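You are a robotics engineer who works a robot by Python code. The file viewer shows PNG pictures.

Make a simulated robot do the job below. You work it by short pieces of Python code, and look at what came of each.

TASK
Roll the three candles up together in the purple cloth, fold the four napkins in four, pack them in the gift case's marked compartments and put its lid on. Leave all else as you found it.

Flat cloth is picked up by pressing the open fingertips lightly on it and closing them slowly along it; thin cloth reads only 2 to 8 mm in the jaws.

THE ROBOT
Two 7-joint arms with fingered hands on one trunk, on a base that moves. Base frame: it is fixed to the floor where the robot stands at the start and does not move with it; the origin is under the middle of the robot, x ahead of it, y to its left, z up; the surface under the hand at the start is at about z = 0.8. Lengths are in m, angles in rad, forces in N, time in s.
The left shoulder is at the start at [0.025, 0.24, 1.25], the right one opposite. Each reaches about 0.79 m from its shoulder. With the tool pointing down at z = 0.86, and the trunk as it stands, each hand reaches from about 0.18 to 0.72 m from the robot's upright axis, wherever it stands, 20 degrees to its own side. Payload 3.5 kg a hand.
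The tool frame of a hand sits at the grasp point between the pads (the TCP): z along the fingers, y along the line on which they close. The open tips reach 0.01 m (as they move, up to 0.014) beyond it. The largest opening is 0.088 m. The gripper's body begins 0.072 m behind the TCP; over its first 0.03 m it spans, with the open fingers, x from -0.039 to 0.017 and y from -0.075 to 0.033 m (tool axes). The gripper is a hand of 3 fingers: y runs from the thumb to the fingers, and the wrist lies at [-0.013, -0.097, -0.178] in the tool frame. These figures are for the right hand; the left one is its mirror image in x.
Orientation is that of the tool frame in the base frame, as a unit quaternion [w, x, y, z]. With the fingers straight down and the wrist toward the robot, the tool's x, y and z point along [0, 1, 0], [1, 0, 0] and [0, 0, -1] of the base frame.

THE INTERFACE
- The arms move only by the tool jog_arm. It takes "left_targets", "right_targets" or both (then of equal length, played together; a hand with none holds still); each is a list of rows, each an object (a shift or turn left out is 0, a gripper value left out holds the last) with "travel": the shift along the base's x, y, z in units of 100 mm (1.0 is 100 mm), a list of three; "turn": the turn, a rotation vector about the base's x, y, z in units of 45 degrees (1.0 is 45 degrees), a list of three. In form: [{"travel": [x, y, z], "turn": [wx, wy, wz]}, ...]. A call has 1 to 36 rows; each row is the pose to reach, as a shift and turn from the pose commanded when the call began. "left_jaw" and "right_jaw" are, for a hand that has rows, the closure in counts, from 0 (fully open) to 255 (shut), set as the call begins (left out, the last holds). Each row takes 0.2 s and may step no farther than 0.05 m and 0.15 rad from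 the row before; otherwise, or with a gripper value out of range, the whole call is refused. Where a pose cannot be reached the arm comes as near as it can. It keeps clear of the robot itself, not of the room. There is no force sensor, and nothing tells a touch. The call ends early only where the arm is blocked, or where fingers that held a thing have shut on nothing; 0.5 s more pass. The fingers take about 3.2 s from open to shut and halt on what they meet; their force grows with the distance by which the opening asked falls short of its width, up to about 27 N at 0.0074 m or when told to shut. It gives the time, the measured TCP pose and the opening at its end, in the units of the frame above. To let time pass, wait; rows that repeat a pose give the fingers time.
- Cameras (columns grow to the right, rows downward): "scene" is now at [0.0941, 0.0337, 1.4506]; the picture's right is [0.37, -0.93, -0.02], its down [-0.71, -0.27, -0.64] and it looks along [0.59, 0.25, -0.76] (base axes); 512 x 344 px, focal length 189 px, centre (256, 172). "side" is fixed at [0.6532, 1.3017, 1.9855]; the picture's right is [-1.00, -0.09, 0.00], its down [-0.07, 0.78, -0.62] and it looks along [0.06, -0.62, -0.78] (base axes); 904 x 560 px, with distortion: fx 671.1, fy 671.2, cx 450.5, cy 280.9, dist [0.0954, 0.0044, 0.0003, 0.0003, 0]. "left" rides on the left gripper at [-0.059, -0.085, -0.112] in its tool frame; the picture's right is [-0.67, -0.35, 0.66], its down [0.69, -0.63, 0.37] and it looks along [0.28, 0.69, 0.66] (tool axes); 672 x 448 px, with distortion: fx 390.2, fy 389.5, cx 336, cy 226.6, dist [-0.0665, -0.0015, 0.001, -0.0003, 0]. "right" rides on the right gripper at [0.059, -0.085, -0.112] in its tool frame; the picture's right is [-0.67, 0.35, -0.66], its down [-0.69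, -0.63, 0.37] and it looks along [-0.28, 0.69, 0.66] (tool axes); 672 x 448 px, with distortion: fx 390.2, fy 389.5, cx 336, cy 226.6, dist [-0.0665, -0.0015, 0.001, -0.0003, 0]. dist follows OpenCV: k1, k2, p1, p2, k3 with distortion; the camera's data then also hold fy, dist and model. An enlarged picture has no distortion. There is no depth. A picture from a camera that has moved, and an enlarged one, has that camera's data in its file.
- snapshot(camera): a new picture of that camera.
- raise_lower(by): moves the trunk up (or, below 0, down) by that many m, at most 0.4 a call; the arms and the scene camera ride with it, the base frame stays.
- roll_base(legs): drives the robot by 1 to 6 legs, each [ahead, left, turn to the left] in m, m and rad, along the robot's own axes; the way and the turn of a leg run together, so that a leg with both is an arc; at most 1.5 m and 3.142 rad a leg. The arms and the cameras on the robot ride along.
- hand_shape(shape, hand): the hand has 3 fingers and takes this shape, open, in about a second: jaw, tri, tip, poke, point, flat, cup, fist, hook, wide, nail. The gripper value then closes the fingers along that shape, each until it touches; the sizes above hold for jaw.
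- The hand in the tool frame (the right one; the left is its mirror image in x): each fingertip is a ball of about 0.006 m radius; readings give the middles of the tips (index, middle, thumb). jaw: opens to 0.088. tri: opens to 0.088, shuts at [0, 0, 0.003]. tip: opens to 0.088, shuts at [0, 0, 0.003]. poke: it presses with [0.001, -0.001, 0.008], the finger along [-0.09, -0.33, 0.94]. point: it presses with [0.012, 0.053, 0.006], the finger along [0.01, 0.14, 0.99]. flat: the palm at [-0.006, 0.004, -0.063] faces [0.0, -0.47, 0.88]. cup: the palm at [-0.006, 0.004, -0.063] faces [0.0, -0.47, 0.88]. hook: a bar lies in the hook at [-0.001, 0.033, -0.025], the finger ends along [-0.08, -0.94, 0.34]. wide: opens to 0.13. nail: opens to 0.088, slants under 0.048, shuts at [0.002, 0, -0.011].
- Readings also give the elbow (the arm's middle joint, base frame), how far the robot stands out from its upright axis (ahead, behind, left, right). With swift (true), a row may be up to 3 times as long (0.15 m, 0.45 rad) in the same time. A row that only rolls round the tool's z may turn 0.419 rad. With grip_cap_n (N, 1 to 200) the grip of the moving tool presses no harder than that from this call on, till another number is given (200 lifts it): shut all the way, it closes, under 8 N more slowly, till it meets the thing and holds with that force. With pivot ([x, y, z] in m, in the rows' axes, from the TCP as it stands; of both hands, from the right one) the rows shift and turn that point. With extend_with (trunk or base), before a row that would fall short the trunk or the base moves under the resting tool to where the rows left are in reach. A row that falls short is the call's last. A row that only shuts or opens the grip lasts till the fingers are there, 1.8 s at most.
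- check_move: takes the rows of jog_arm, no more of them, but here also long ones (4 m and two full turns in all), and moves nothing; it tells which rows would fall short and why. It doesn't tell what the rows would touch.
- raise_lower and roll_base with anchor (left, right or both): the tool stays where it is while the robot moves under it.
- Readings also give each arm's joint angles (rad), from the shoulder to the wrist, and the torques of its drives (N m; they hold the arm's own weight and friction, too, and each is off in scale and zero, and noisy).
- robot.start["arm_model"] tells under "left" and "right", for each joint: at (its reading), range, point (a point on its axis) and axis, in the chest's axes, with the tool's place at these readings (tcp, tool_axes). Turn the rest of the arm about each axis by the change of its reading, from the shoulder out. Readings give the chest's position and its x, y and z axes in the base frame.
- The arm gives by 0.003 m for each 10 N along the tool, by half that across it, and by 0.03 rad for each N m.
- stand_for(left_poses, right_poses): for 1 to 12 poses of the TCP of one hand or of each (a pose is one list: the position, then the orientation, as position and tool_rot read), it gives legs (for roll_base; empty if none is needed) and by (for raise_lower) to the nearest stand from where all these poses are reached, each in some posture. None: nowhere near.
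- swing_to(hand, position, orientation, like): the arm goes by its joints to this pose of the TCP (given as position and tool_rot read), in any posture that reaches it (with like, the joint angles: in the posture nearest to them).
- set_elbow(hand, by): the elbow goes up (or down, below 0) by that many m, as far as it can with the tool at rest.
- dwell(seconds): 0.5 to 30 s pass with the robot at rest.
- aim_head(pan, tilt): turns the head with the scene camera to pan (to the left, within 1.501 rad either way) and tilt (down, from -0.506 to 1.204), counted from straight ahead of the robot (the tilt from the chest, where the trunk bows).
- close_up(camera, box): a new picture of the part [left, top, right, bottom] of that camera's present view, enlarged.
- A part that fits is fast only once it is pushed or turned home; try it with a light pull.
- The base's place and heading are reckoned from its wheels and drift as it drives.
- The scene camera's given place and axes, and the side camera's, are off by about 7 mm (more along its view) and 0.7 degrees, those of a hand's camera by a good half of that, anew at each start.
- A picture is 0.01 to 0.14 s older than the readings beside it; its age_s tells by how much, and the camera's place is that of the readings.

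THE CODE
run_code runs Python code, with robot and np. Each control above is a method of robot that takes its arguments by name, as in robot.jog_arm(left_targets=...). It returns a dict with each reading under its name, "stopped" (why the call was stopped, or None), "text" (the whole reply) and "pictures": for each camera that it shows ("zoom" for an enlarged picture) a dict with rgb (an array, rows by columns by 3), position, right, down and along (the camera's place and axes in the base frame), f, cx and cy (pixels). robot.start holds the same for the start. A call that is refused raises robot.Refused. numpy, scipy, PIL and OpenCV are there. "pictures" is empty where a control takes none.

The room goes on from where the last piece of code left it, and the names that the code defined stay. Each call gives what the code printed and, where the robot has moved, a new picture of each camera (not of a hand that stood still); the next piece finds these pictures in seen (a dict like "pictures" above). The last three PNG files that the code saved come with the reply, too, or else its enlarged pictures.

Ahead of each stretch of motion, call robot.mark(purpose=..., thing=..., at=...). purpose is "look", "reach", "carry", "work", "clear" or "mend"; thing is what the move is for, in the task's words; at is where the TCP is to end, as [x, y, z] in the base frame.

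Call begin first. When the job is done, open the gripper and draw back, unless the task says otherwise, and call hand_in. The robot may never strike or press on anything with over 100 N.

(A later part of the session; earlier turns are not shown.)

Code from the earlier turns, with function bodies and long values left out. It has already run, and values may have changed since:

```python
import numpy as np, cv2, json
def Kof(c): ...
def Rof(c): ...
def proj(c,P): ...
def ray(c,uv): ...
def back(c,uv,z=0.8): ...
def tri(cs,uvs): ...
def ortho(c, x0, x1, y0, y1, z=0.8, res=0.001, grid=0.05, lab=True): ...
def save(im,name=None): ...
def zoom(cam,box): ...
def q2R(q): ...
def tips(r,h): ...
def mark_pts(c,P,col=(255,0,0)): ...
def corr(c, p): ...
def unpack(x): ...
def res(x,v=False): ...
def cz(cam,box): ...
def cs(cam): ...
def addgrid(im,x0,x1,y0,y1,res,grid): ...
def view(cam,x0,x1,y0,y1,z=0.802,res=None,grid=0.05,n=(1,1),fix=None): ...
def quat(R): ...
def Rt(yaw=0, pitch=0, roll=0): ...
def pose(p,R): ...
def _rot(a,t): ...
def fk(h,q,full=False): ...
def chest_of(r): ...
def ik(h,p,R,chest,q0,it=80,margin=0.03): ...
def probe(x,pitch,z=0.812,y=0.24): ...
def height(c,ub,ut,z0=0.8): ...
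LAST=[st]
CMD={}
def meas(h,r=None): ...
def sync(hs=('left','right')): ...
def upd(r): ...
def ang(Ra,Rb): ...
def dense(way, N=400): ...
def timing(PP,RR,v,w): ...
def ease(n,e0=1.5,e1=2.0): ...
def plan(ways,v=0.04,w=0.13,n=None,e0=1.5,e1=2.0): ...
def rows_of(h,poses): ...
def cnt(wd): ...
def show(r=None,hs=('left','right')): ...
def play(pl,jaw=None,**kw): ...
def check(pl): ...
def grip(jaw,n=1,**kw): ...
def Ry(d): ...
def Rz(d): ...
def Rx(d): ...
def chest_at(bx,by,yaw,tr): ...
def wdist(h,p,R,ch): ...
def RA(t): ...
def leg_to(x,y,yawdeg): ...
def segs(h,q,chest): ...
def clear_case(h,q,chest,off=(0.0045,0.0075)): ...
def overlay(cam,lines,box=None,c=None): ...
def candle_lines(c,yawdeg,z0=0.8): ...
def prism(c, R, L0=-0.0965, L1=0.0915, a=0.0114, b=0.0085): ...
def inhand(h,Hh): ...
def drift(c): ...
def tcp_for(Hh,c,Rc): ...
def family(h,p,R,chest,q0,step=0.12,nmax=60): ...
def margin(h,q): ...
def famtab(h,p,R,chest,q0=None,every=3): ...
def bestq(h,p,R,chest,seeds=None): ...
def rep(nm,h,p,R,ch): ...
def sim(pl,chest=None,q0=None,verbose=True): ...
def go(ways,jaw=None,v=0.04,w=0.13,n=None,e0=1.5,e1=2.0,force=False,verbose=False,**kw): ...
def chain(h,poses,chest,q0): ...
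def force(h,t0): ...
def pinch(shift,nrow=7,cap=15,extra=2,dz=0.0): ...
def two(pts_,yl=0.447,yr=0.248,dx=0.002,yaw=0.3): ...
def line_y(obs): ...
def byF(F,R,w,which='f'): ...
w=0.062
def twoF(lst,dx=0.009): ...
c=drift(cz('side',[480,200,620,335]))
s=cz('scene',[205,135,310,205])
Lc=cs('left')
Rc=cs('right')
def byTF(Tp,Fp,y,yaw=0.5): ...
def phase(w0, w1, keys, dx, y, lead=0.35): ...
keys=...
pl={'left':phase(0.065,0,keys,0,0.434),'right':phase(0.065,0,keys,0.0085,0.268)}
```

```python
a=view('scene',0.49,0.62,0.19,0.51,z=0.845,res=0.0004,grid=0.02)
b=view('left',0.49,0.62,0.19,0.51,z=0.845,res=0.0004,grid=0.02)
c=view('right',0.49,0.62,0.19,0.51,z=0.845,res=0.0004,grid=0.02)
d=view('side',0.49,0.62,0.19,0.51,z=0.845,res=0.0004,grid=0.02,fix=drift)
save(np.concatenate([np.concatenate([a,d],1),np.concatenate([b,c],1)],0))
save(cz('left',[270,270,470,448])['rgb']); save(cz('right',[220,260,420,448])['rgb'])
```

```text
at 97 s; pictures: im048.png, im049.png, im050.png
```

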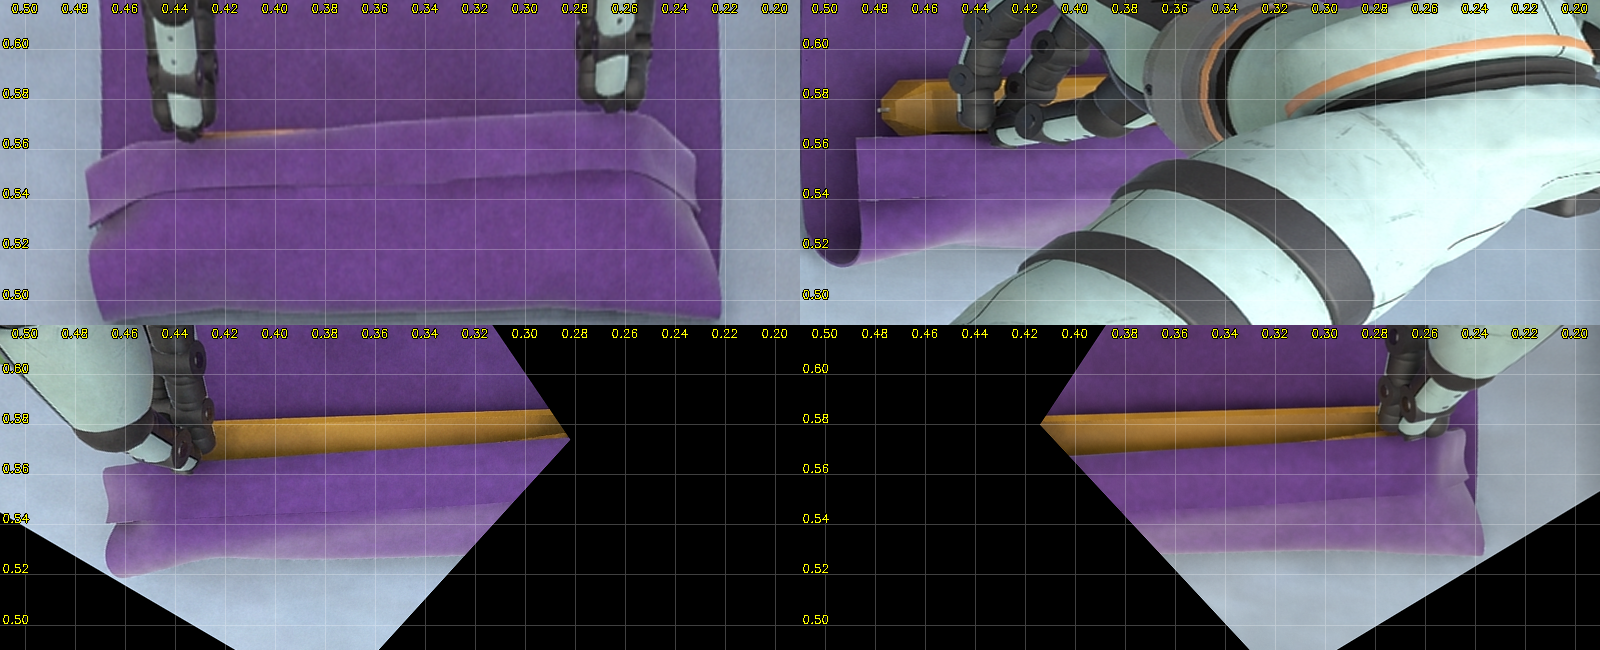

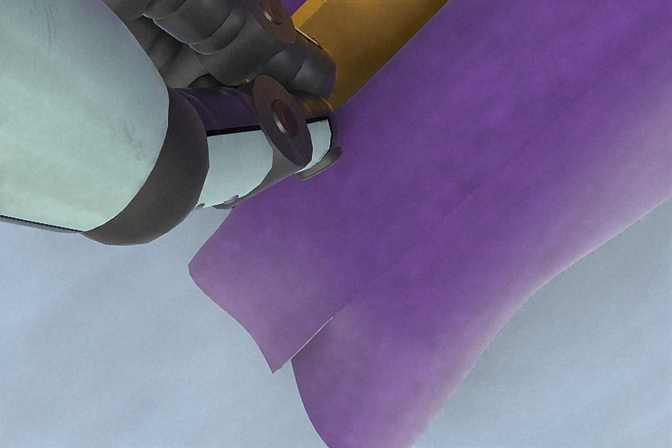

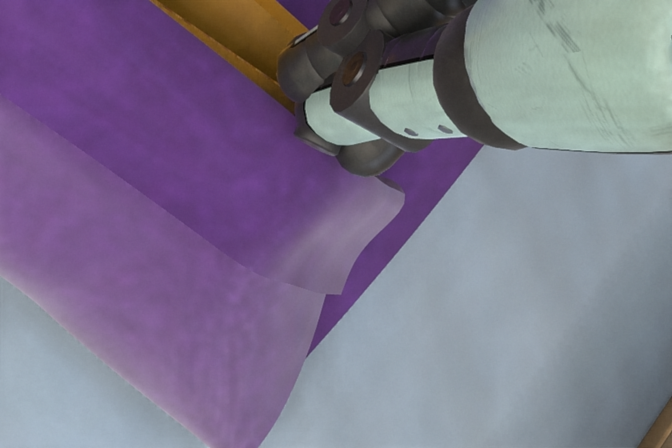

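```python
robot.mark(purpose='mend',thing='purple cloth',at=[0.552,0.434,0.816])
def twoP(lst,dx): return {'left':[([x,0.434,z],Rt(0.5,p)) for x,z,p in lst],'right':[([x+dx,0.268,z],Rt(0.5,p)) for x,z,p in lst]}
pl=plan(twoP([(0.567,0.856,-28),(0.557,0.852,-15),(0.555,0.84,-5),(0.555,0.816,0)],0.005),v=0.01,w=0.05,n=19,e0=4); sim(pl); print(check(pl)[:30])
for i,(p,R) in enumerate(pl['left']):
    w=min(0.08,0.0275*0.2*(i+1)); 
    if i%2: print(i,round(w,3),(p+R@[0,-w/2-0.006,0.003])[[0,2]],(p+R@[0,w/2+0.006,0.003])[[0,2]])
```

```text
left OK rows 19 worst 0.0001 q [ 1.09  0.69 -1.27  1.85  0.94 -1.61  1.95] elbow [0.37  0.716 1.039] arm to case/table [0.353 0.194] limit 4 0.65 step 0.06
right OK rows 19 worst 0.0002 q [ 1.4   0.77 -1.66  1.88  0.98 -1.4   2.17] elbow [0.415 0.    1.119] arm to case/table [0.174 0.194] limit 4 0.63 step 0.06
arms apart 0.048
every row is in reach
left fin
1 0.011 [0.5606 0.8559] [0.5801 0.8438]
3 0.022 [0.5511 0.8614] [0.581  0.8452]
5 0.033 [0.5413 0.862 ] [0.5824 0.8436]
7 0.044 [0.5321 0.8608] [0.5848 0.8419]
9 0.055 [0.524  0.8582] [0.5886 0.8404]
11 0.066 [0.517  0.8535] [0.5936 0.8386]
13 0.077 [0.5105 0.8453] [0.5989 0.835 ]
15 0.08 [0.5089 0.8303] [0.6008 0.8261]
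17 0.08 [0.509  0.8152] [0.601  0.8146]
at 97 s; pictures: scene, side
```

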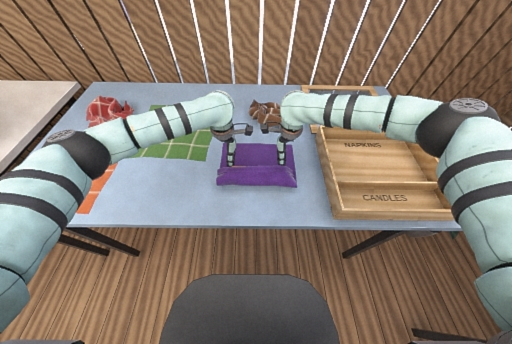

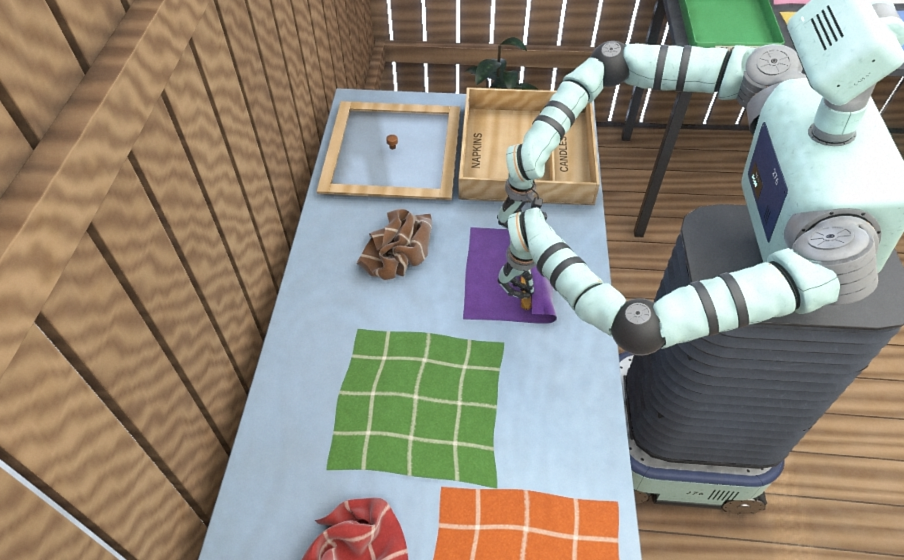

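```python
play(pl,{'left':0.082,'right':0.082})
pl={h:[(CMD[h][0]+np.array([-0.003,0,0])*min(1,(i+1)/5),CMD[h][1]) for i in range(8)] for h in CMD}
play(pl,{'left':0.040,'right':0.040},grip_cap_n=8); show()
save(overlay('side',[],c=drift(cz('side',[480,200,620,335]))))
grip({'left':0.060,'right':0.060},grip_cap_n=15); show()
d=view('side',0.49,0.62,0.19,0.51,z=0.84,res=0.0004,grid=0.02,fix=drift); save(d)
```

```text
left p [0.5521 0.4339 0.8155] err mm [ 0.1 -0.1 -0.5] ang 0.3 w 0.0428 elb [0.366, 0.718, 1.037] q [1.082, 0.695, -1.265, 1.874, 0.941, -1.63, 1.957]
right p [0.5576 0.268  0.8163] err mm [0.6 0.  0.3] ang 0.2 w 0.0425 elb [0.414, 0.002, 1.127] q [1.428, 0.777, -1.688, 1.895, 0.983, -1.393, 2.19]
t 104.5 base [0.0616, 0.3529, 0.02] chest [0.0752, 0.3505, 1.1601] [0.9913, 0.0211, -0.1299] trunk [-0.237, 0.217]
left p [0.552  0.4338 0.8155] err mm [ 0.  -0.2 -0.5] ang 0.3 w 0.0616 elb [0.366, 0.718, 1.037] q [1.082, 0.695, -1.265, 1.873, 0.941, -1.63, 1.957]
right p [0.5576 0.268  0.8167] err mm [0.6 0.  0.7] ang 0.2 w 0.0608 elb [0.414, 0.002, 1.127] q [1.428, 0.777, -1.688, 1.895, 0.984, -1.393, 2.189]
t 105.5 base [0.0616, 0.3529, 0.02] chest [0.0749, 0.3505, 1.1601] [0.9913, 0.0211, -0.1297] trunk [-0.237, 0.217]
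at 106 s; pictures: scene, right, left, side, im051.png, im052.png
```

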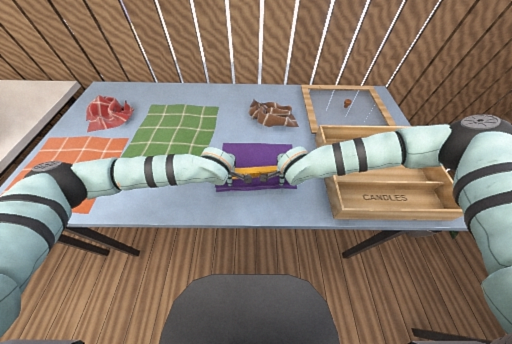

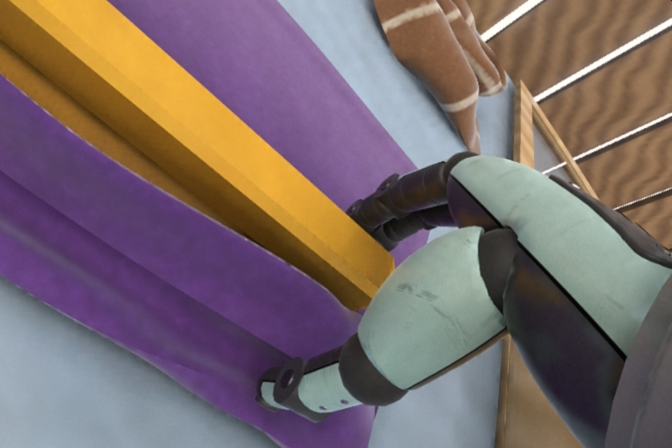

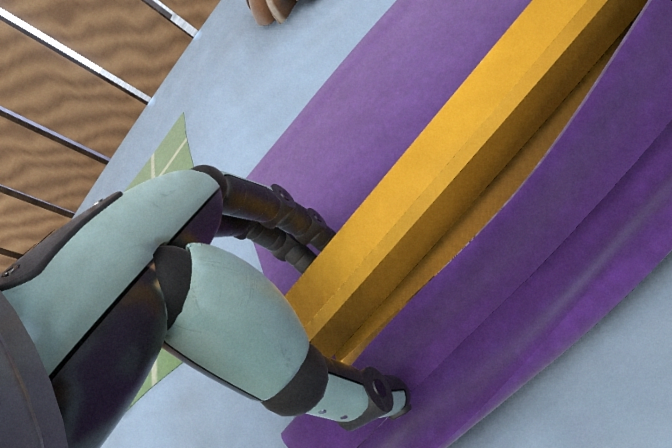

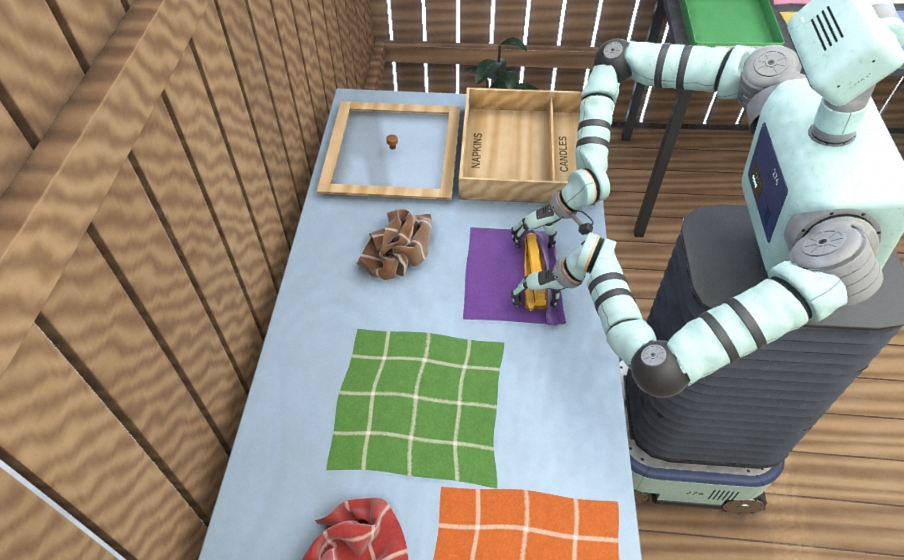

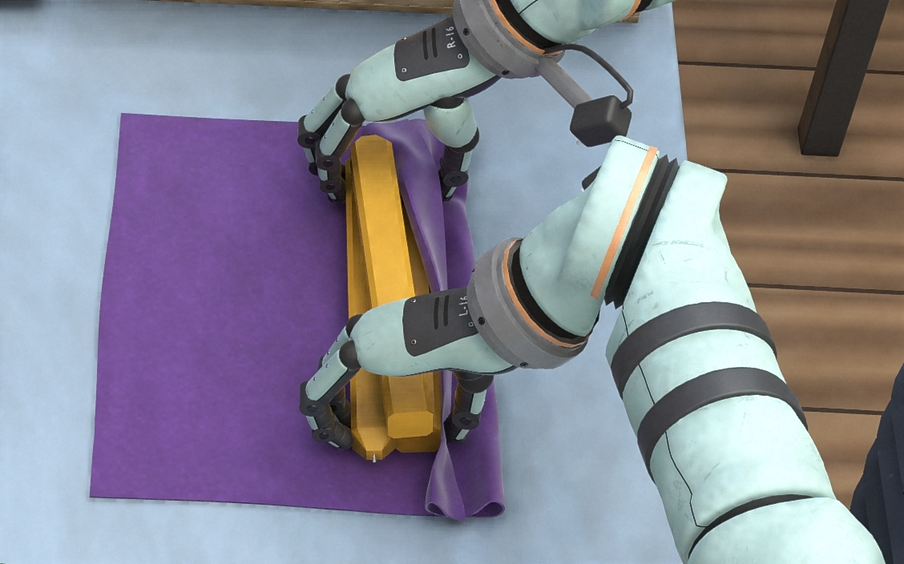

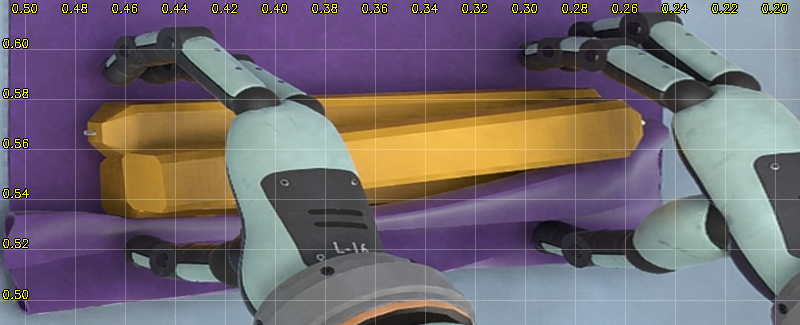

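```python
save(cz('side',[505,270,590,335])['rgb']); save(cz('side',[500,215,585,275])['rgb']); save(cz('scene',[205,145,310,205])['rgb'])
```

```text
at 106 s; pictures: im053.png, im054.png, im055.png
```

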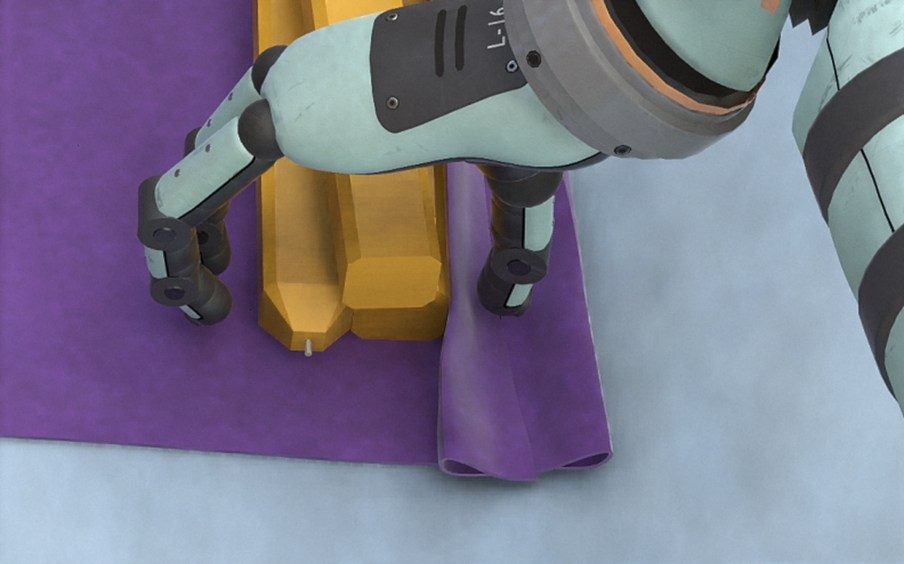

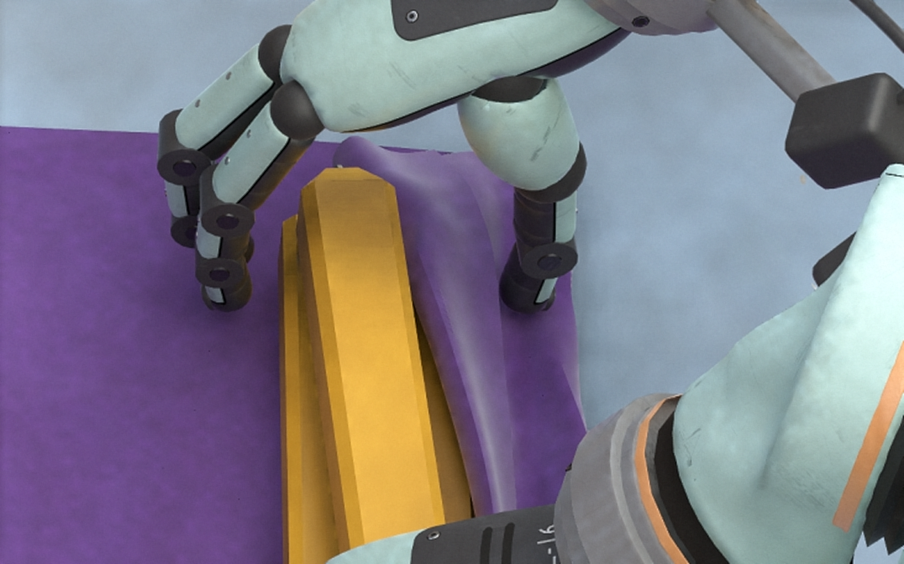

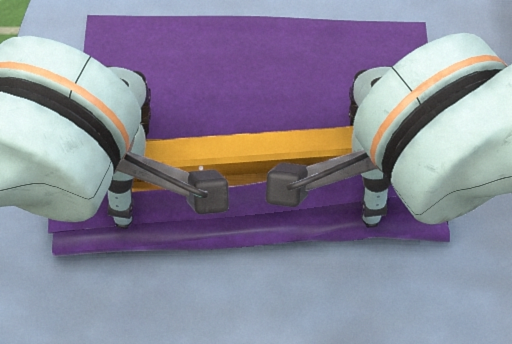

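```python
robot.mark(purpose='mend',thing='candles',at=[0.5555,0.434,0.841])
go({'left':[([0.5535,0.434,0.841],Rt(1))],'right':[([0.560,0.272,0.842],Rt(1))]},v=0.015)
pl={'left':[(np.array([0.5535+0.002*min(1,(i+1)/4),0.434,0.841]),Rt(1)) for i in range(8)],'right':[(np.array([0.560,0.272,0.842]),Rt(1))]*8}
play(pl,{'left':0.019,'right':0.019},grip_cap_n=8); show()
grip({'left':0.032,'right':0.032},grip_cap_n=15)
save(overlay('side',[],c=drift(cz('side',[480,200,620,335]))))
def RL(t=0,yaw=0): return Rz(yaw)@Ry(t)@Rt(-90)   # t>0: hand leans away from the robot
def RR(t=0,yaw=0): return Rz(yaw)@Ry(t)@Rt(90)
ways={'left':[([0.553,0.436,0.872],Rt(-10)),([0.525,0.436,0.872],Rt(-65)),([0.515,0.436,0.845],RL()),([0.515,0.436,0.815],RL()),([0.42,0.436,0.81],RL())],
'right':[([0.558,0.27,0.872],Rt(10)),([0.528,0.265,0.872],Rt(65)),([0.517,0.26,0.845],RR()),([0.517,0.26,0.815],RR()),([0.42,0.26,0.81],RR())]}
for h,Rf,y in (('left',RL,0.42),('right',RR,0.28)): ways[h]+=[([0.46,y,0.87],Rf(0)),([0.54,y,0.90],Rf(15)),([0.59,y,0.835],Rf(30))]
pl=plan(ways); sim(pl); print(check(pl)[:300])
```

```text
left p [0.5547 0.4336 0.8407] err mm [-0.8 -0.4 -0.3] ang 0.3 w 0.0202 elb [0.373, 0.719, 1.053] q [1.129, 0.714, -1.25, 1.906, 1.018, -1.679, 1.979]
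right p [0.5601 0.2722 0.8427] err mm [0.1 0.2 0.7] ang 0.2 w 0.0176 elb [0.415, 0.001, 1.144] q [1.473, 0.798, -1.663, 1.925, 1.051, -1.412, 2.166]
t 109.9 base [0.0616, 0.3529, 0.02] chest [0.0745, 0.3505, 1.1611] [0.9915, 0.0211, -0.1286] trunk [-0.237, 0.217]
left BAD rows 24 worst 0.0049 q [ 1.39  0.2  -1.24  0.2   2.83 -1.94 -0.65] elbow [0.414 0.551 1.075] arm to case/table [0.369 0.185] limit 5 0.03 step 0.46
right BAD rows 24 worst 0.0002 q [ 1.35  0.35 -1.29  0.43  2.83 -1.83 -0.61] elbow [0.425 0.116 1.073] arm to case/table [0.129 0.183] limit 5 0.03 step 0.45
arms apart 0.053
left hand would fall short: row 24 (row 24: the arm is stretched; short by 0.006 m and 0.017 rad; the last pose is in reach with the trunk moved by -0.1 m; with extend_with the robot looks for a place from which the rows are in reach)
left fingertips at the last pose, as now bent (base frame): [[0.5
at 115 s; pictures: scene, right, left, side, im056.png
```

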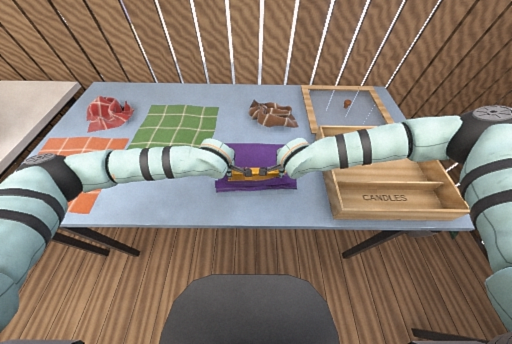

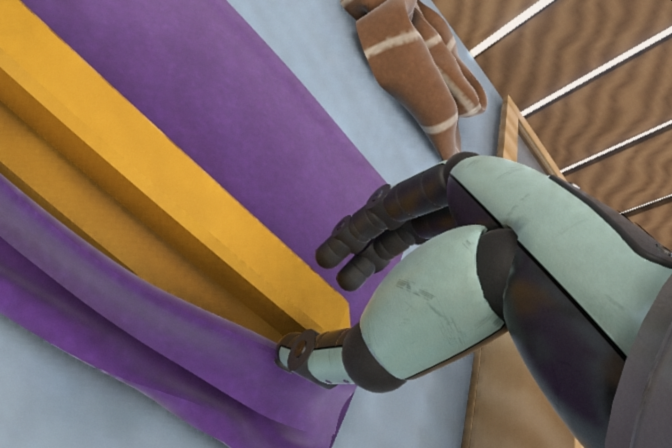

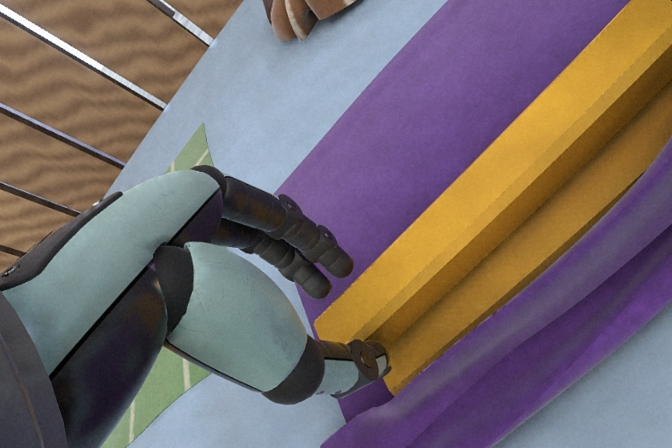

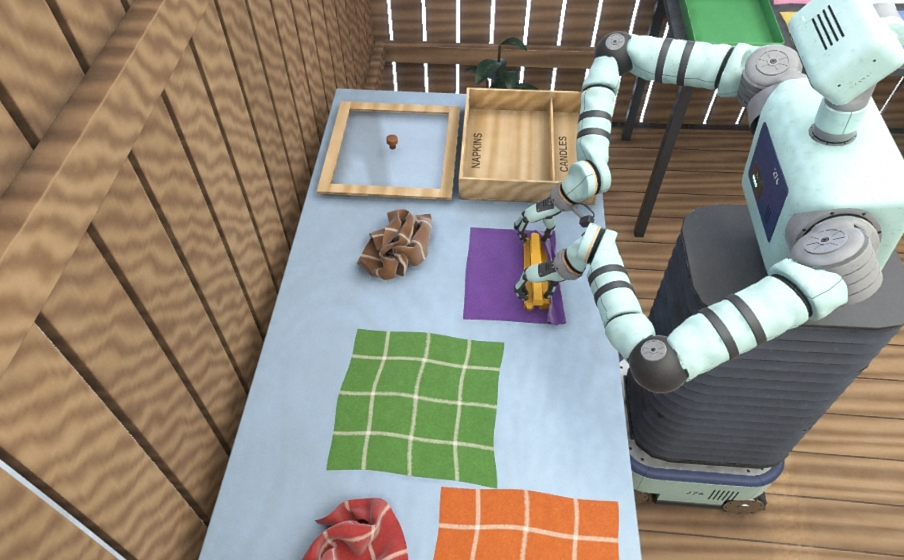

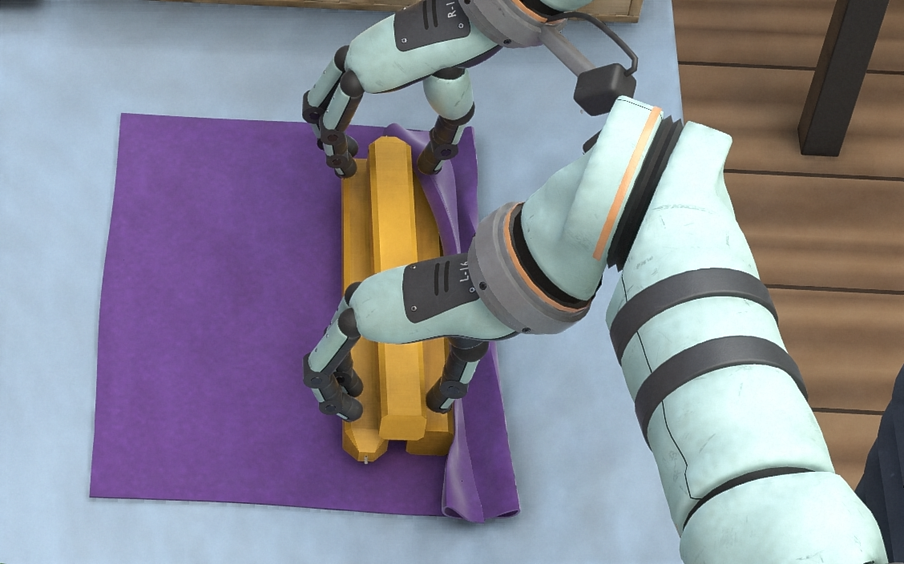

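```python
for tend,yw in ((0,0),(10,0),(15,0),(15,15),(20,20)):
    ways={}
    for h,Rf,y,s,x0 in (('left',RL,0.436,1,0.553),('right',RR,0.262,-1,0.558)):
        ways[h]=[([x0,y,0.872],Rt(-10*s)),([0.525,y,0.872],Rt(-65*s)),([0.512,y,0.845],Rf(0,yw*s)),([0.512,y,0.815],Rf(0,yw*s)),([0.42,y,0.81],Rf(0,yw*s)),
          ([0.46,y-.016*s,0.87],Rf(0,yw*s)),([0.54,y-.016*s,0.90],Rf(tend/2,yw*s)),([0.59,y-.016*s,0.835],Rf(tend,yw*s)),([0.62,y,0.86],Rf(0,yw*s)),([0.698,y,0.81],Rf(-8,yw*s)),([0.6,y,0.90],Rf(-15,yw*s)),([0.51,y,0.83],Rf(-30,yw*s))]
    print(tend,yw); pl=plan(ways); sim(pl)
    print('  minq4',sim.Q['left'][:,3].min().round(2),'maxq5',sim.Q['left'][:,4].max().round(2),sim.Q['right'][:,4].max().round(2))
save(view('side',0.47,0.62,0.19,0.51,z=0.82,res=0.0004,grid=0.02,fix=drift))
save(np.concatenate([view('left',0.47,0.62,0.19,0.51,z=0.81,res=0.0004,grid=0.02),view('right',0.47,0.62,0.19,0.51,z=0.81,res=0.0004,grid=0.02)],0))
```

```text
0 0
left OK rows 33 worst 0.0001 q [ 1.02  0.98 -1.31  2.04  0.9  -0.69 -0.05] elbow [0.329 0.789 1.068] arm to case/table [0.37  0.189] limit 4 0.48 step 0.39
right OK rows 33 worst 0.0002 q [ 1.23  1.06 -1.59  2.08  0.64 -0.56  0.28] elbow [ 0.362 -0.083  1.116] arm to case/table [0.13  0.188] limit 5 0.25 step 0.74
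arms apart 0.056
  minq4 0.62 maxq5 2.3 2.61
10 0
left OK rows 34 worst 0.0002 q [ 1.04  0.98 -1.33  2.04  0.89 -0.68 -0.04] elbow [0.33  0.789 1.071] arm to case/table [0.369 0.188] limit 4 0.47 step 0.38
right BAD rows 34 worst 0.0002 q [ 1.96  0.68 -2.53  2.06  2.32  0.67 -1.47] elbow [0.425 0.056 1.256] arm to case/table [0.129 0.188] limit 3 0.03 step 0.64
arms apart 0.055
  minq4 0.54 maxq5 2.36 2.63
15 0
left OK rows 34 worst 0.0002 q [ 1.05  0.99 -1.35  2.04  0.88 -0.67 -0.02] elbow [0.332 0.789 1.074] arm to case/table [0.37  0.188] limit 5 0.39 step 0.4
right BAD rows 34 worst 0.0002 q [ 1.96  0.69 -2.53  2.06  2.32  0.67 -1.48] elbow [0.425 0.055 1.256] arm to case/table [0.13  0.188] limit 3 0.03 step 0.61
arms apart 0.056
  minq4 0.62 maxq5 2.48 2.76
15 15
left OK rows 32 worst 0.0002 q [ 1.07  0.94 -1.39  2.1   0.63 -0.93  0.53] elbow [0.341 0.777 1.069] arm to case/table [0.37  0.188] limit 4 0.39 step 0.41
right OK rows 32 worst 0.0002 q [ 1.29  1.   -1.68  2.14  0.46 -0.87  0.84] elbow [ 0.377 -0.066  1.12 ] arm to case/table [0.13  0.188] limit 5 0.3 step 0.74
arms apart 0.056
  minq4 0.9 maxq5 2.28 2.57
20 20
left OK rows 33 worst 0.0002 q [ 1.1   0.92 -1.43  2.11  0.59 -1.02  0.69] elbow [0.347 0.77  1.07 ] arm to case/table [0.369 0.188] limit 4 0.36 step 0.37
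right OK rows 33 worst 0.0002 q [ 1.35  0.96 -1.75  2.15  0.45 -0.97  1.03] elbow [ 0.387 -0.054  1.128] arm to case/table [0.13  0.188] limit 5 0.27 step 0.63
arms apart 0.055
  minq4 0.92 maxq5 2.31 2.59
at 115 s; pictures: im057.png, im058.png
```

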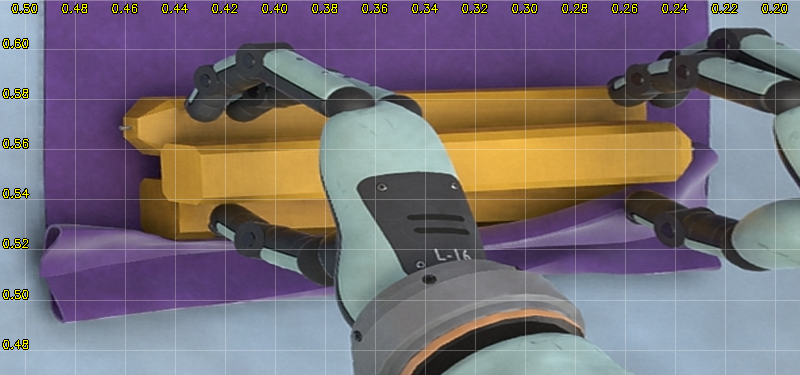

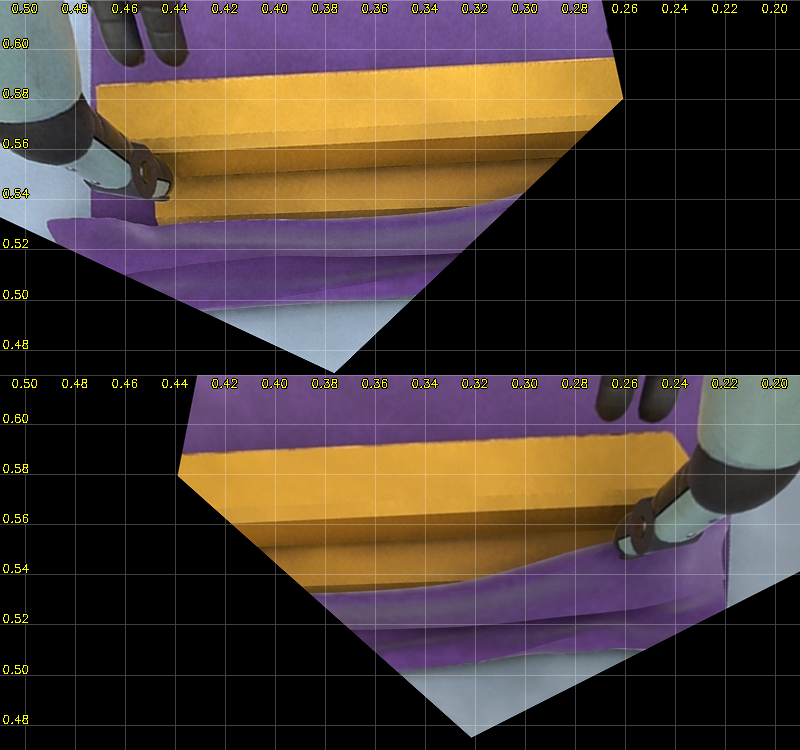

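```python
def tipoff(h,i): return np.array(LAST[0][h+'_fingertips'][i])
def byTip(h,P,R,i=2): return (np.array(P)-R@tipoff(h,i),R)
robot.mark(purpose='mend',thing='purple cloth',at=[0.45,0.469,0.815])
Rl=Rt(0,12); Rr_=Rt(0,12)
go({'left':[([0.555,0.438,0.864],Rt(0,3)),byTip('left',[0.522,0.467,0.853],Rl),byTip('left',[0.516,0.469,0.82],Rl),byTip('left',[0.516,0.469,0.8108],Rl)],
    'right':[([0.56,0.266,0.866],Rt(0,3)),byTip('right',[0.539,0.232,0.853],Rr_),byTip('right',[0.539,0.229,0.82],Rr_),byTip('right',[0.538,0.229,0.8108],Rr_)]},v=0.02,e1=3,verbose=True); show()
print(tips(LAST[0],'left'),tips(LAST[0],'right'))
save(overlay('side',[],c=drift(cz('side',[480,200,620,335]))))
```

```text
left OK rows 8 worst 0.0002 q [ 0.99  0.81 -1.33  2.04  0.62 -1.62  2.08] elbow [0.34  0.754 1.032] arm to case/table [0.364 0.172] limit 4 0.41 step 0.14
right OK rows 8 worst 0.0002 q [ 1.34  0.87 -1.73  2.01  0.67 -1.49  2.36] elbow [ 0.398 -0.032  1.114] arm to case/table [0.141 0.173] limit 4 0.43 step 0.13
arms apart 0.045
left p [0.5367 0.4676 0.8181] err mm [-0.5 -0.4 -0.1] ang 0.3 w 0.0295 elb [0.338, 0.755, 1.032] q [0.986, 0.813, -1.328, 2.049, 0.625, -1.63, 2.08]
right p [0.5603 0.2289 0.8193] err mm [0.4 0.1 0.2] ang 0.3 w 0.0277 elb [0.394, -0.033, 1.116] q [1.339, 0.88, -1.723, 2.014, 0.677, -1.487, 2.356]
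t 117.0 base [0.0616, 0.3529, 0.02] chest [0.0742, 0.3505, 1.1612] [0.9915, 0.0211, -0.1282] trunk [-0.237, 0.217]
[[0.5589 0.4626 0.8179]
 [0.5585 0.4778 0.8197]
 [0.5155 0.4686 0.8107]] [[0.5834 0.2336 0.8202]
 [0.5821 0.2202 0.8198]
 [0.5383 0.2291 0.8111]]
at 117 s; pictures: scene, right, left, side, im059.png
```

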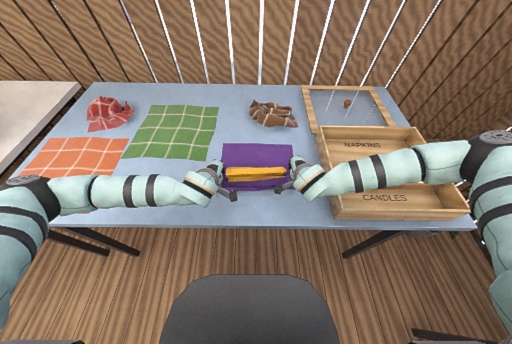

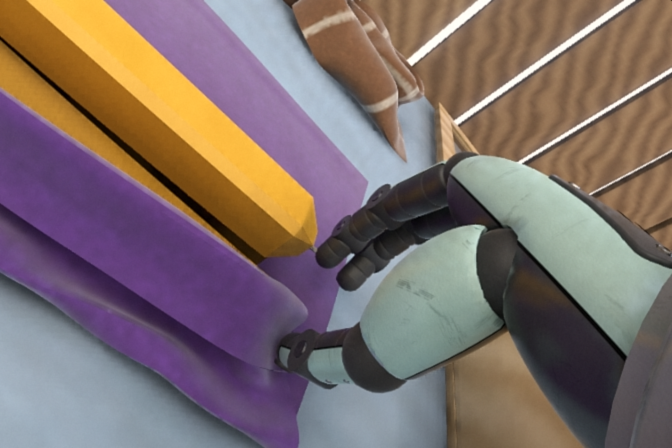

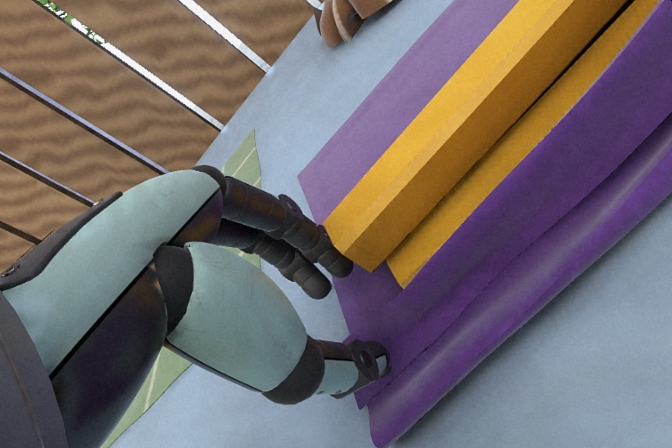

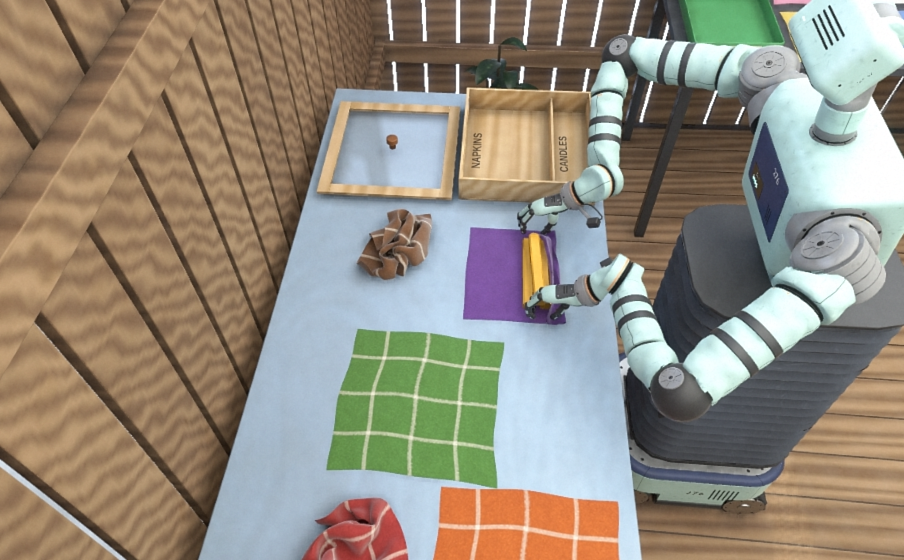

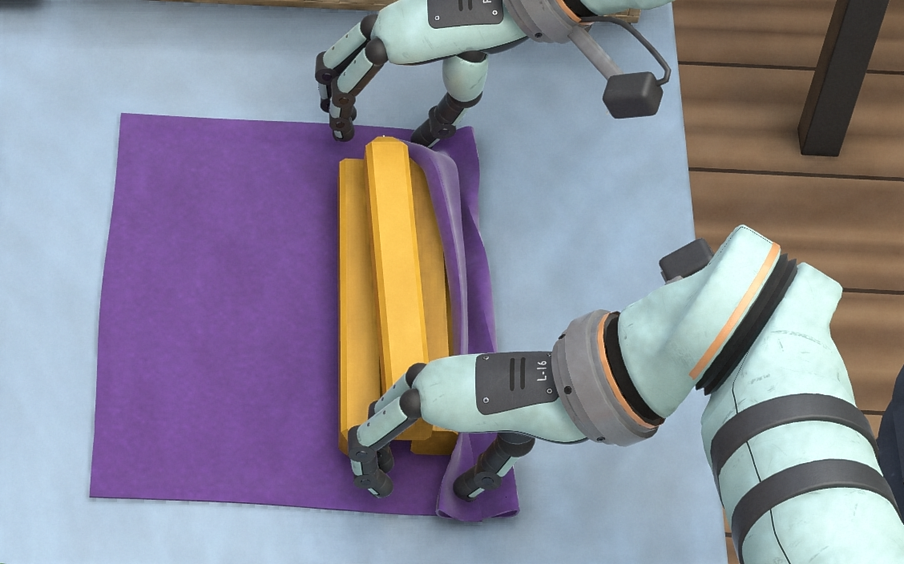

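```python
t0={h:np.array(LAST[0][h+'_joint torques']) for h in CMD}
go({'left':[byTip('left',[0.516,0.469,0.8088],Rl)],'right':[byTip('right',[0.538,0.229,0.8085],Rr_)]},v=0.005); show(); print([force(h,t0[h]).round(1) for h in CMD])
go({'left':[byTip('left',[0.48,0.469,0.8086],Rt(0,12)),byTip('left',[0.458,0.469,0.8066],Rt(-8,10)),byTip('left',[0.432,0.469,0.8064],Rt(-22,8))],
    'right':[byTip('right',[0.498,0.229,0.8083],Rt(0,12)),byTip('right',[0.472,0.229,0.8062],Rt(8,10)),byTip('right',[0.437,0.229,0.806],Rt(22,8))]},v=0.012,verbose=True); show()
save(overlay('side',[],c=drift(cz('side',[480,200,620,335]))))
```

```text
left p [0.5367 0.4677 0.8167] err mm [-0.5 -0.3  0.5] ang 0.3 w 0.031 elb [0.338, 0.755, 1.031] q [0.984, 0.812, -1.33, 2.044, 0.621, -1.623, 2.077]
right p [0.5598 0.2289 0.818 ] err mm [-0.1  0.1  1.2] ang 0.3 w 0.0281 elb [0.394, -0.033, 1.115] q [1.335, 0.878, -1.723, 2.011, 0.674, -1.484, 2.354]
t 117.9 base [0.0616, 0.3529, 0.02] chest [0.0736, 0.3506, 1.1613] [0.9916, 0.0211, -0.1276] trunk [-0.237, 0.217]
[array([-1.3,  0.6,  2.2]), array([-1.1, -0.3,  1.8])]
left OK rows 11 worst 0.0001 q [ 0.99  0.98 -1.49  2.28  0.49 -1.34  1.84] elbow [0.32  0.792 1.058] arm to case/table [0.379 0.17 ] limit 4 0.24 step 0.08
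right OK rows 11 worst 0.0001 q [ 1.33  0.99 -1.88  2.29  0.42 -1.31  2.19] elbow [ 0.378 -0.064  1.124] arm to case/table [0.138 0.17 ] limit 4 0.22 step 0.06
arms apart 0.123
left p [0.4518 0.4609 0.8152] err mm [ 0.2 -0.4  3.2] ang 0.4 w 0.0324 elb [0.318, 0.794, 1.056] q [0.984, 0.984, -1.468, 2.293, 0.497, -1.354, 1.836]
right p [0.4581 0.2374 0.8139] err mm [0.2 0.2 1.1] ang 0.2 w 0.0302 elb [0.376, -0.064, 1.1261] q [1.332, 1.0, -1.873, 2.302, 0.426, -1.319, 2.19]
t 120.6 base [0.0616, 0.3529, 0.02] chest [0.0735, 0.3501, 1.1608] [0.9916, 0.0211, -0.1279] trunk [-0.237, 0.217]
at 121 s; pictures: scene, right, left, side, im060.png
```

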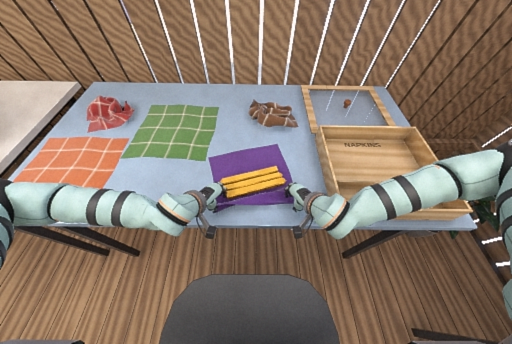

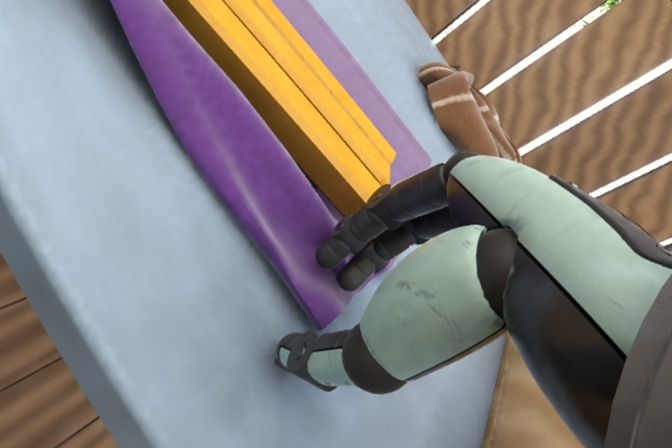

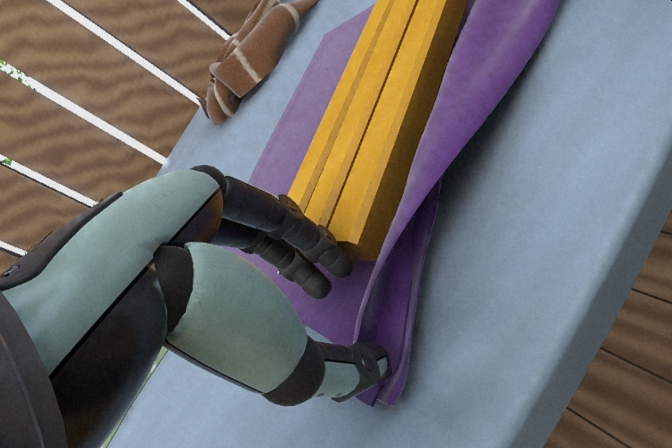

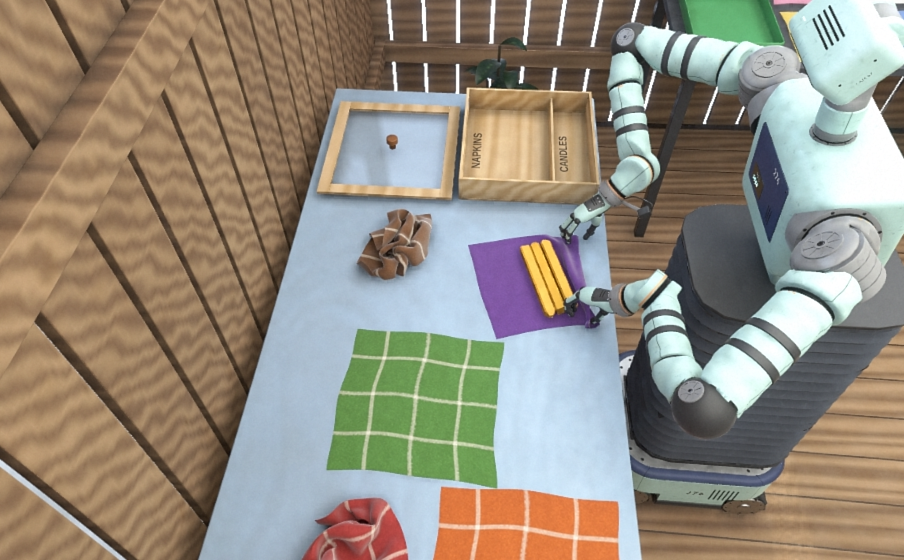

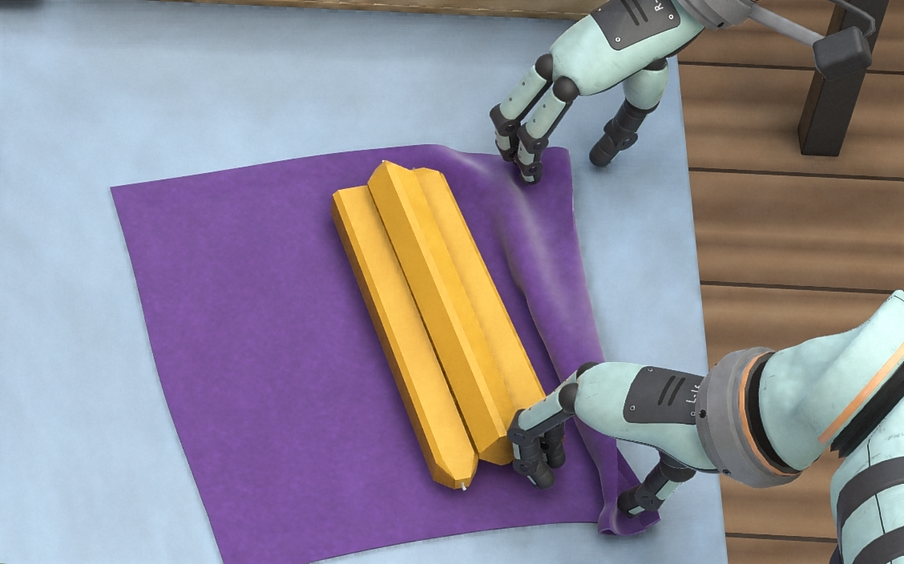

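```python
save(view('side',0.39,0.75,0.17,0.56,z=0.805,res=0.00045,grid=0.02,fix=drift))
save(cz('side',[535,280,615,345])['rgb']); save(cz('scene',[200,135,310,215])['rgb'])
```

```text
at 121 s; pictures: im061.png, im062.png, im063.png
```

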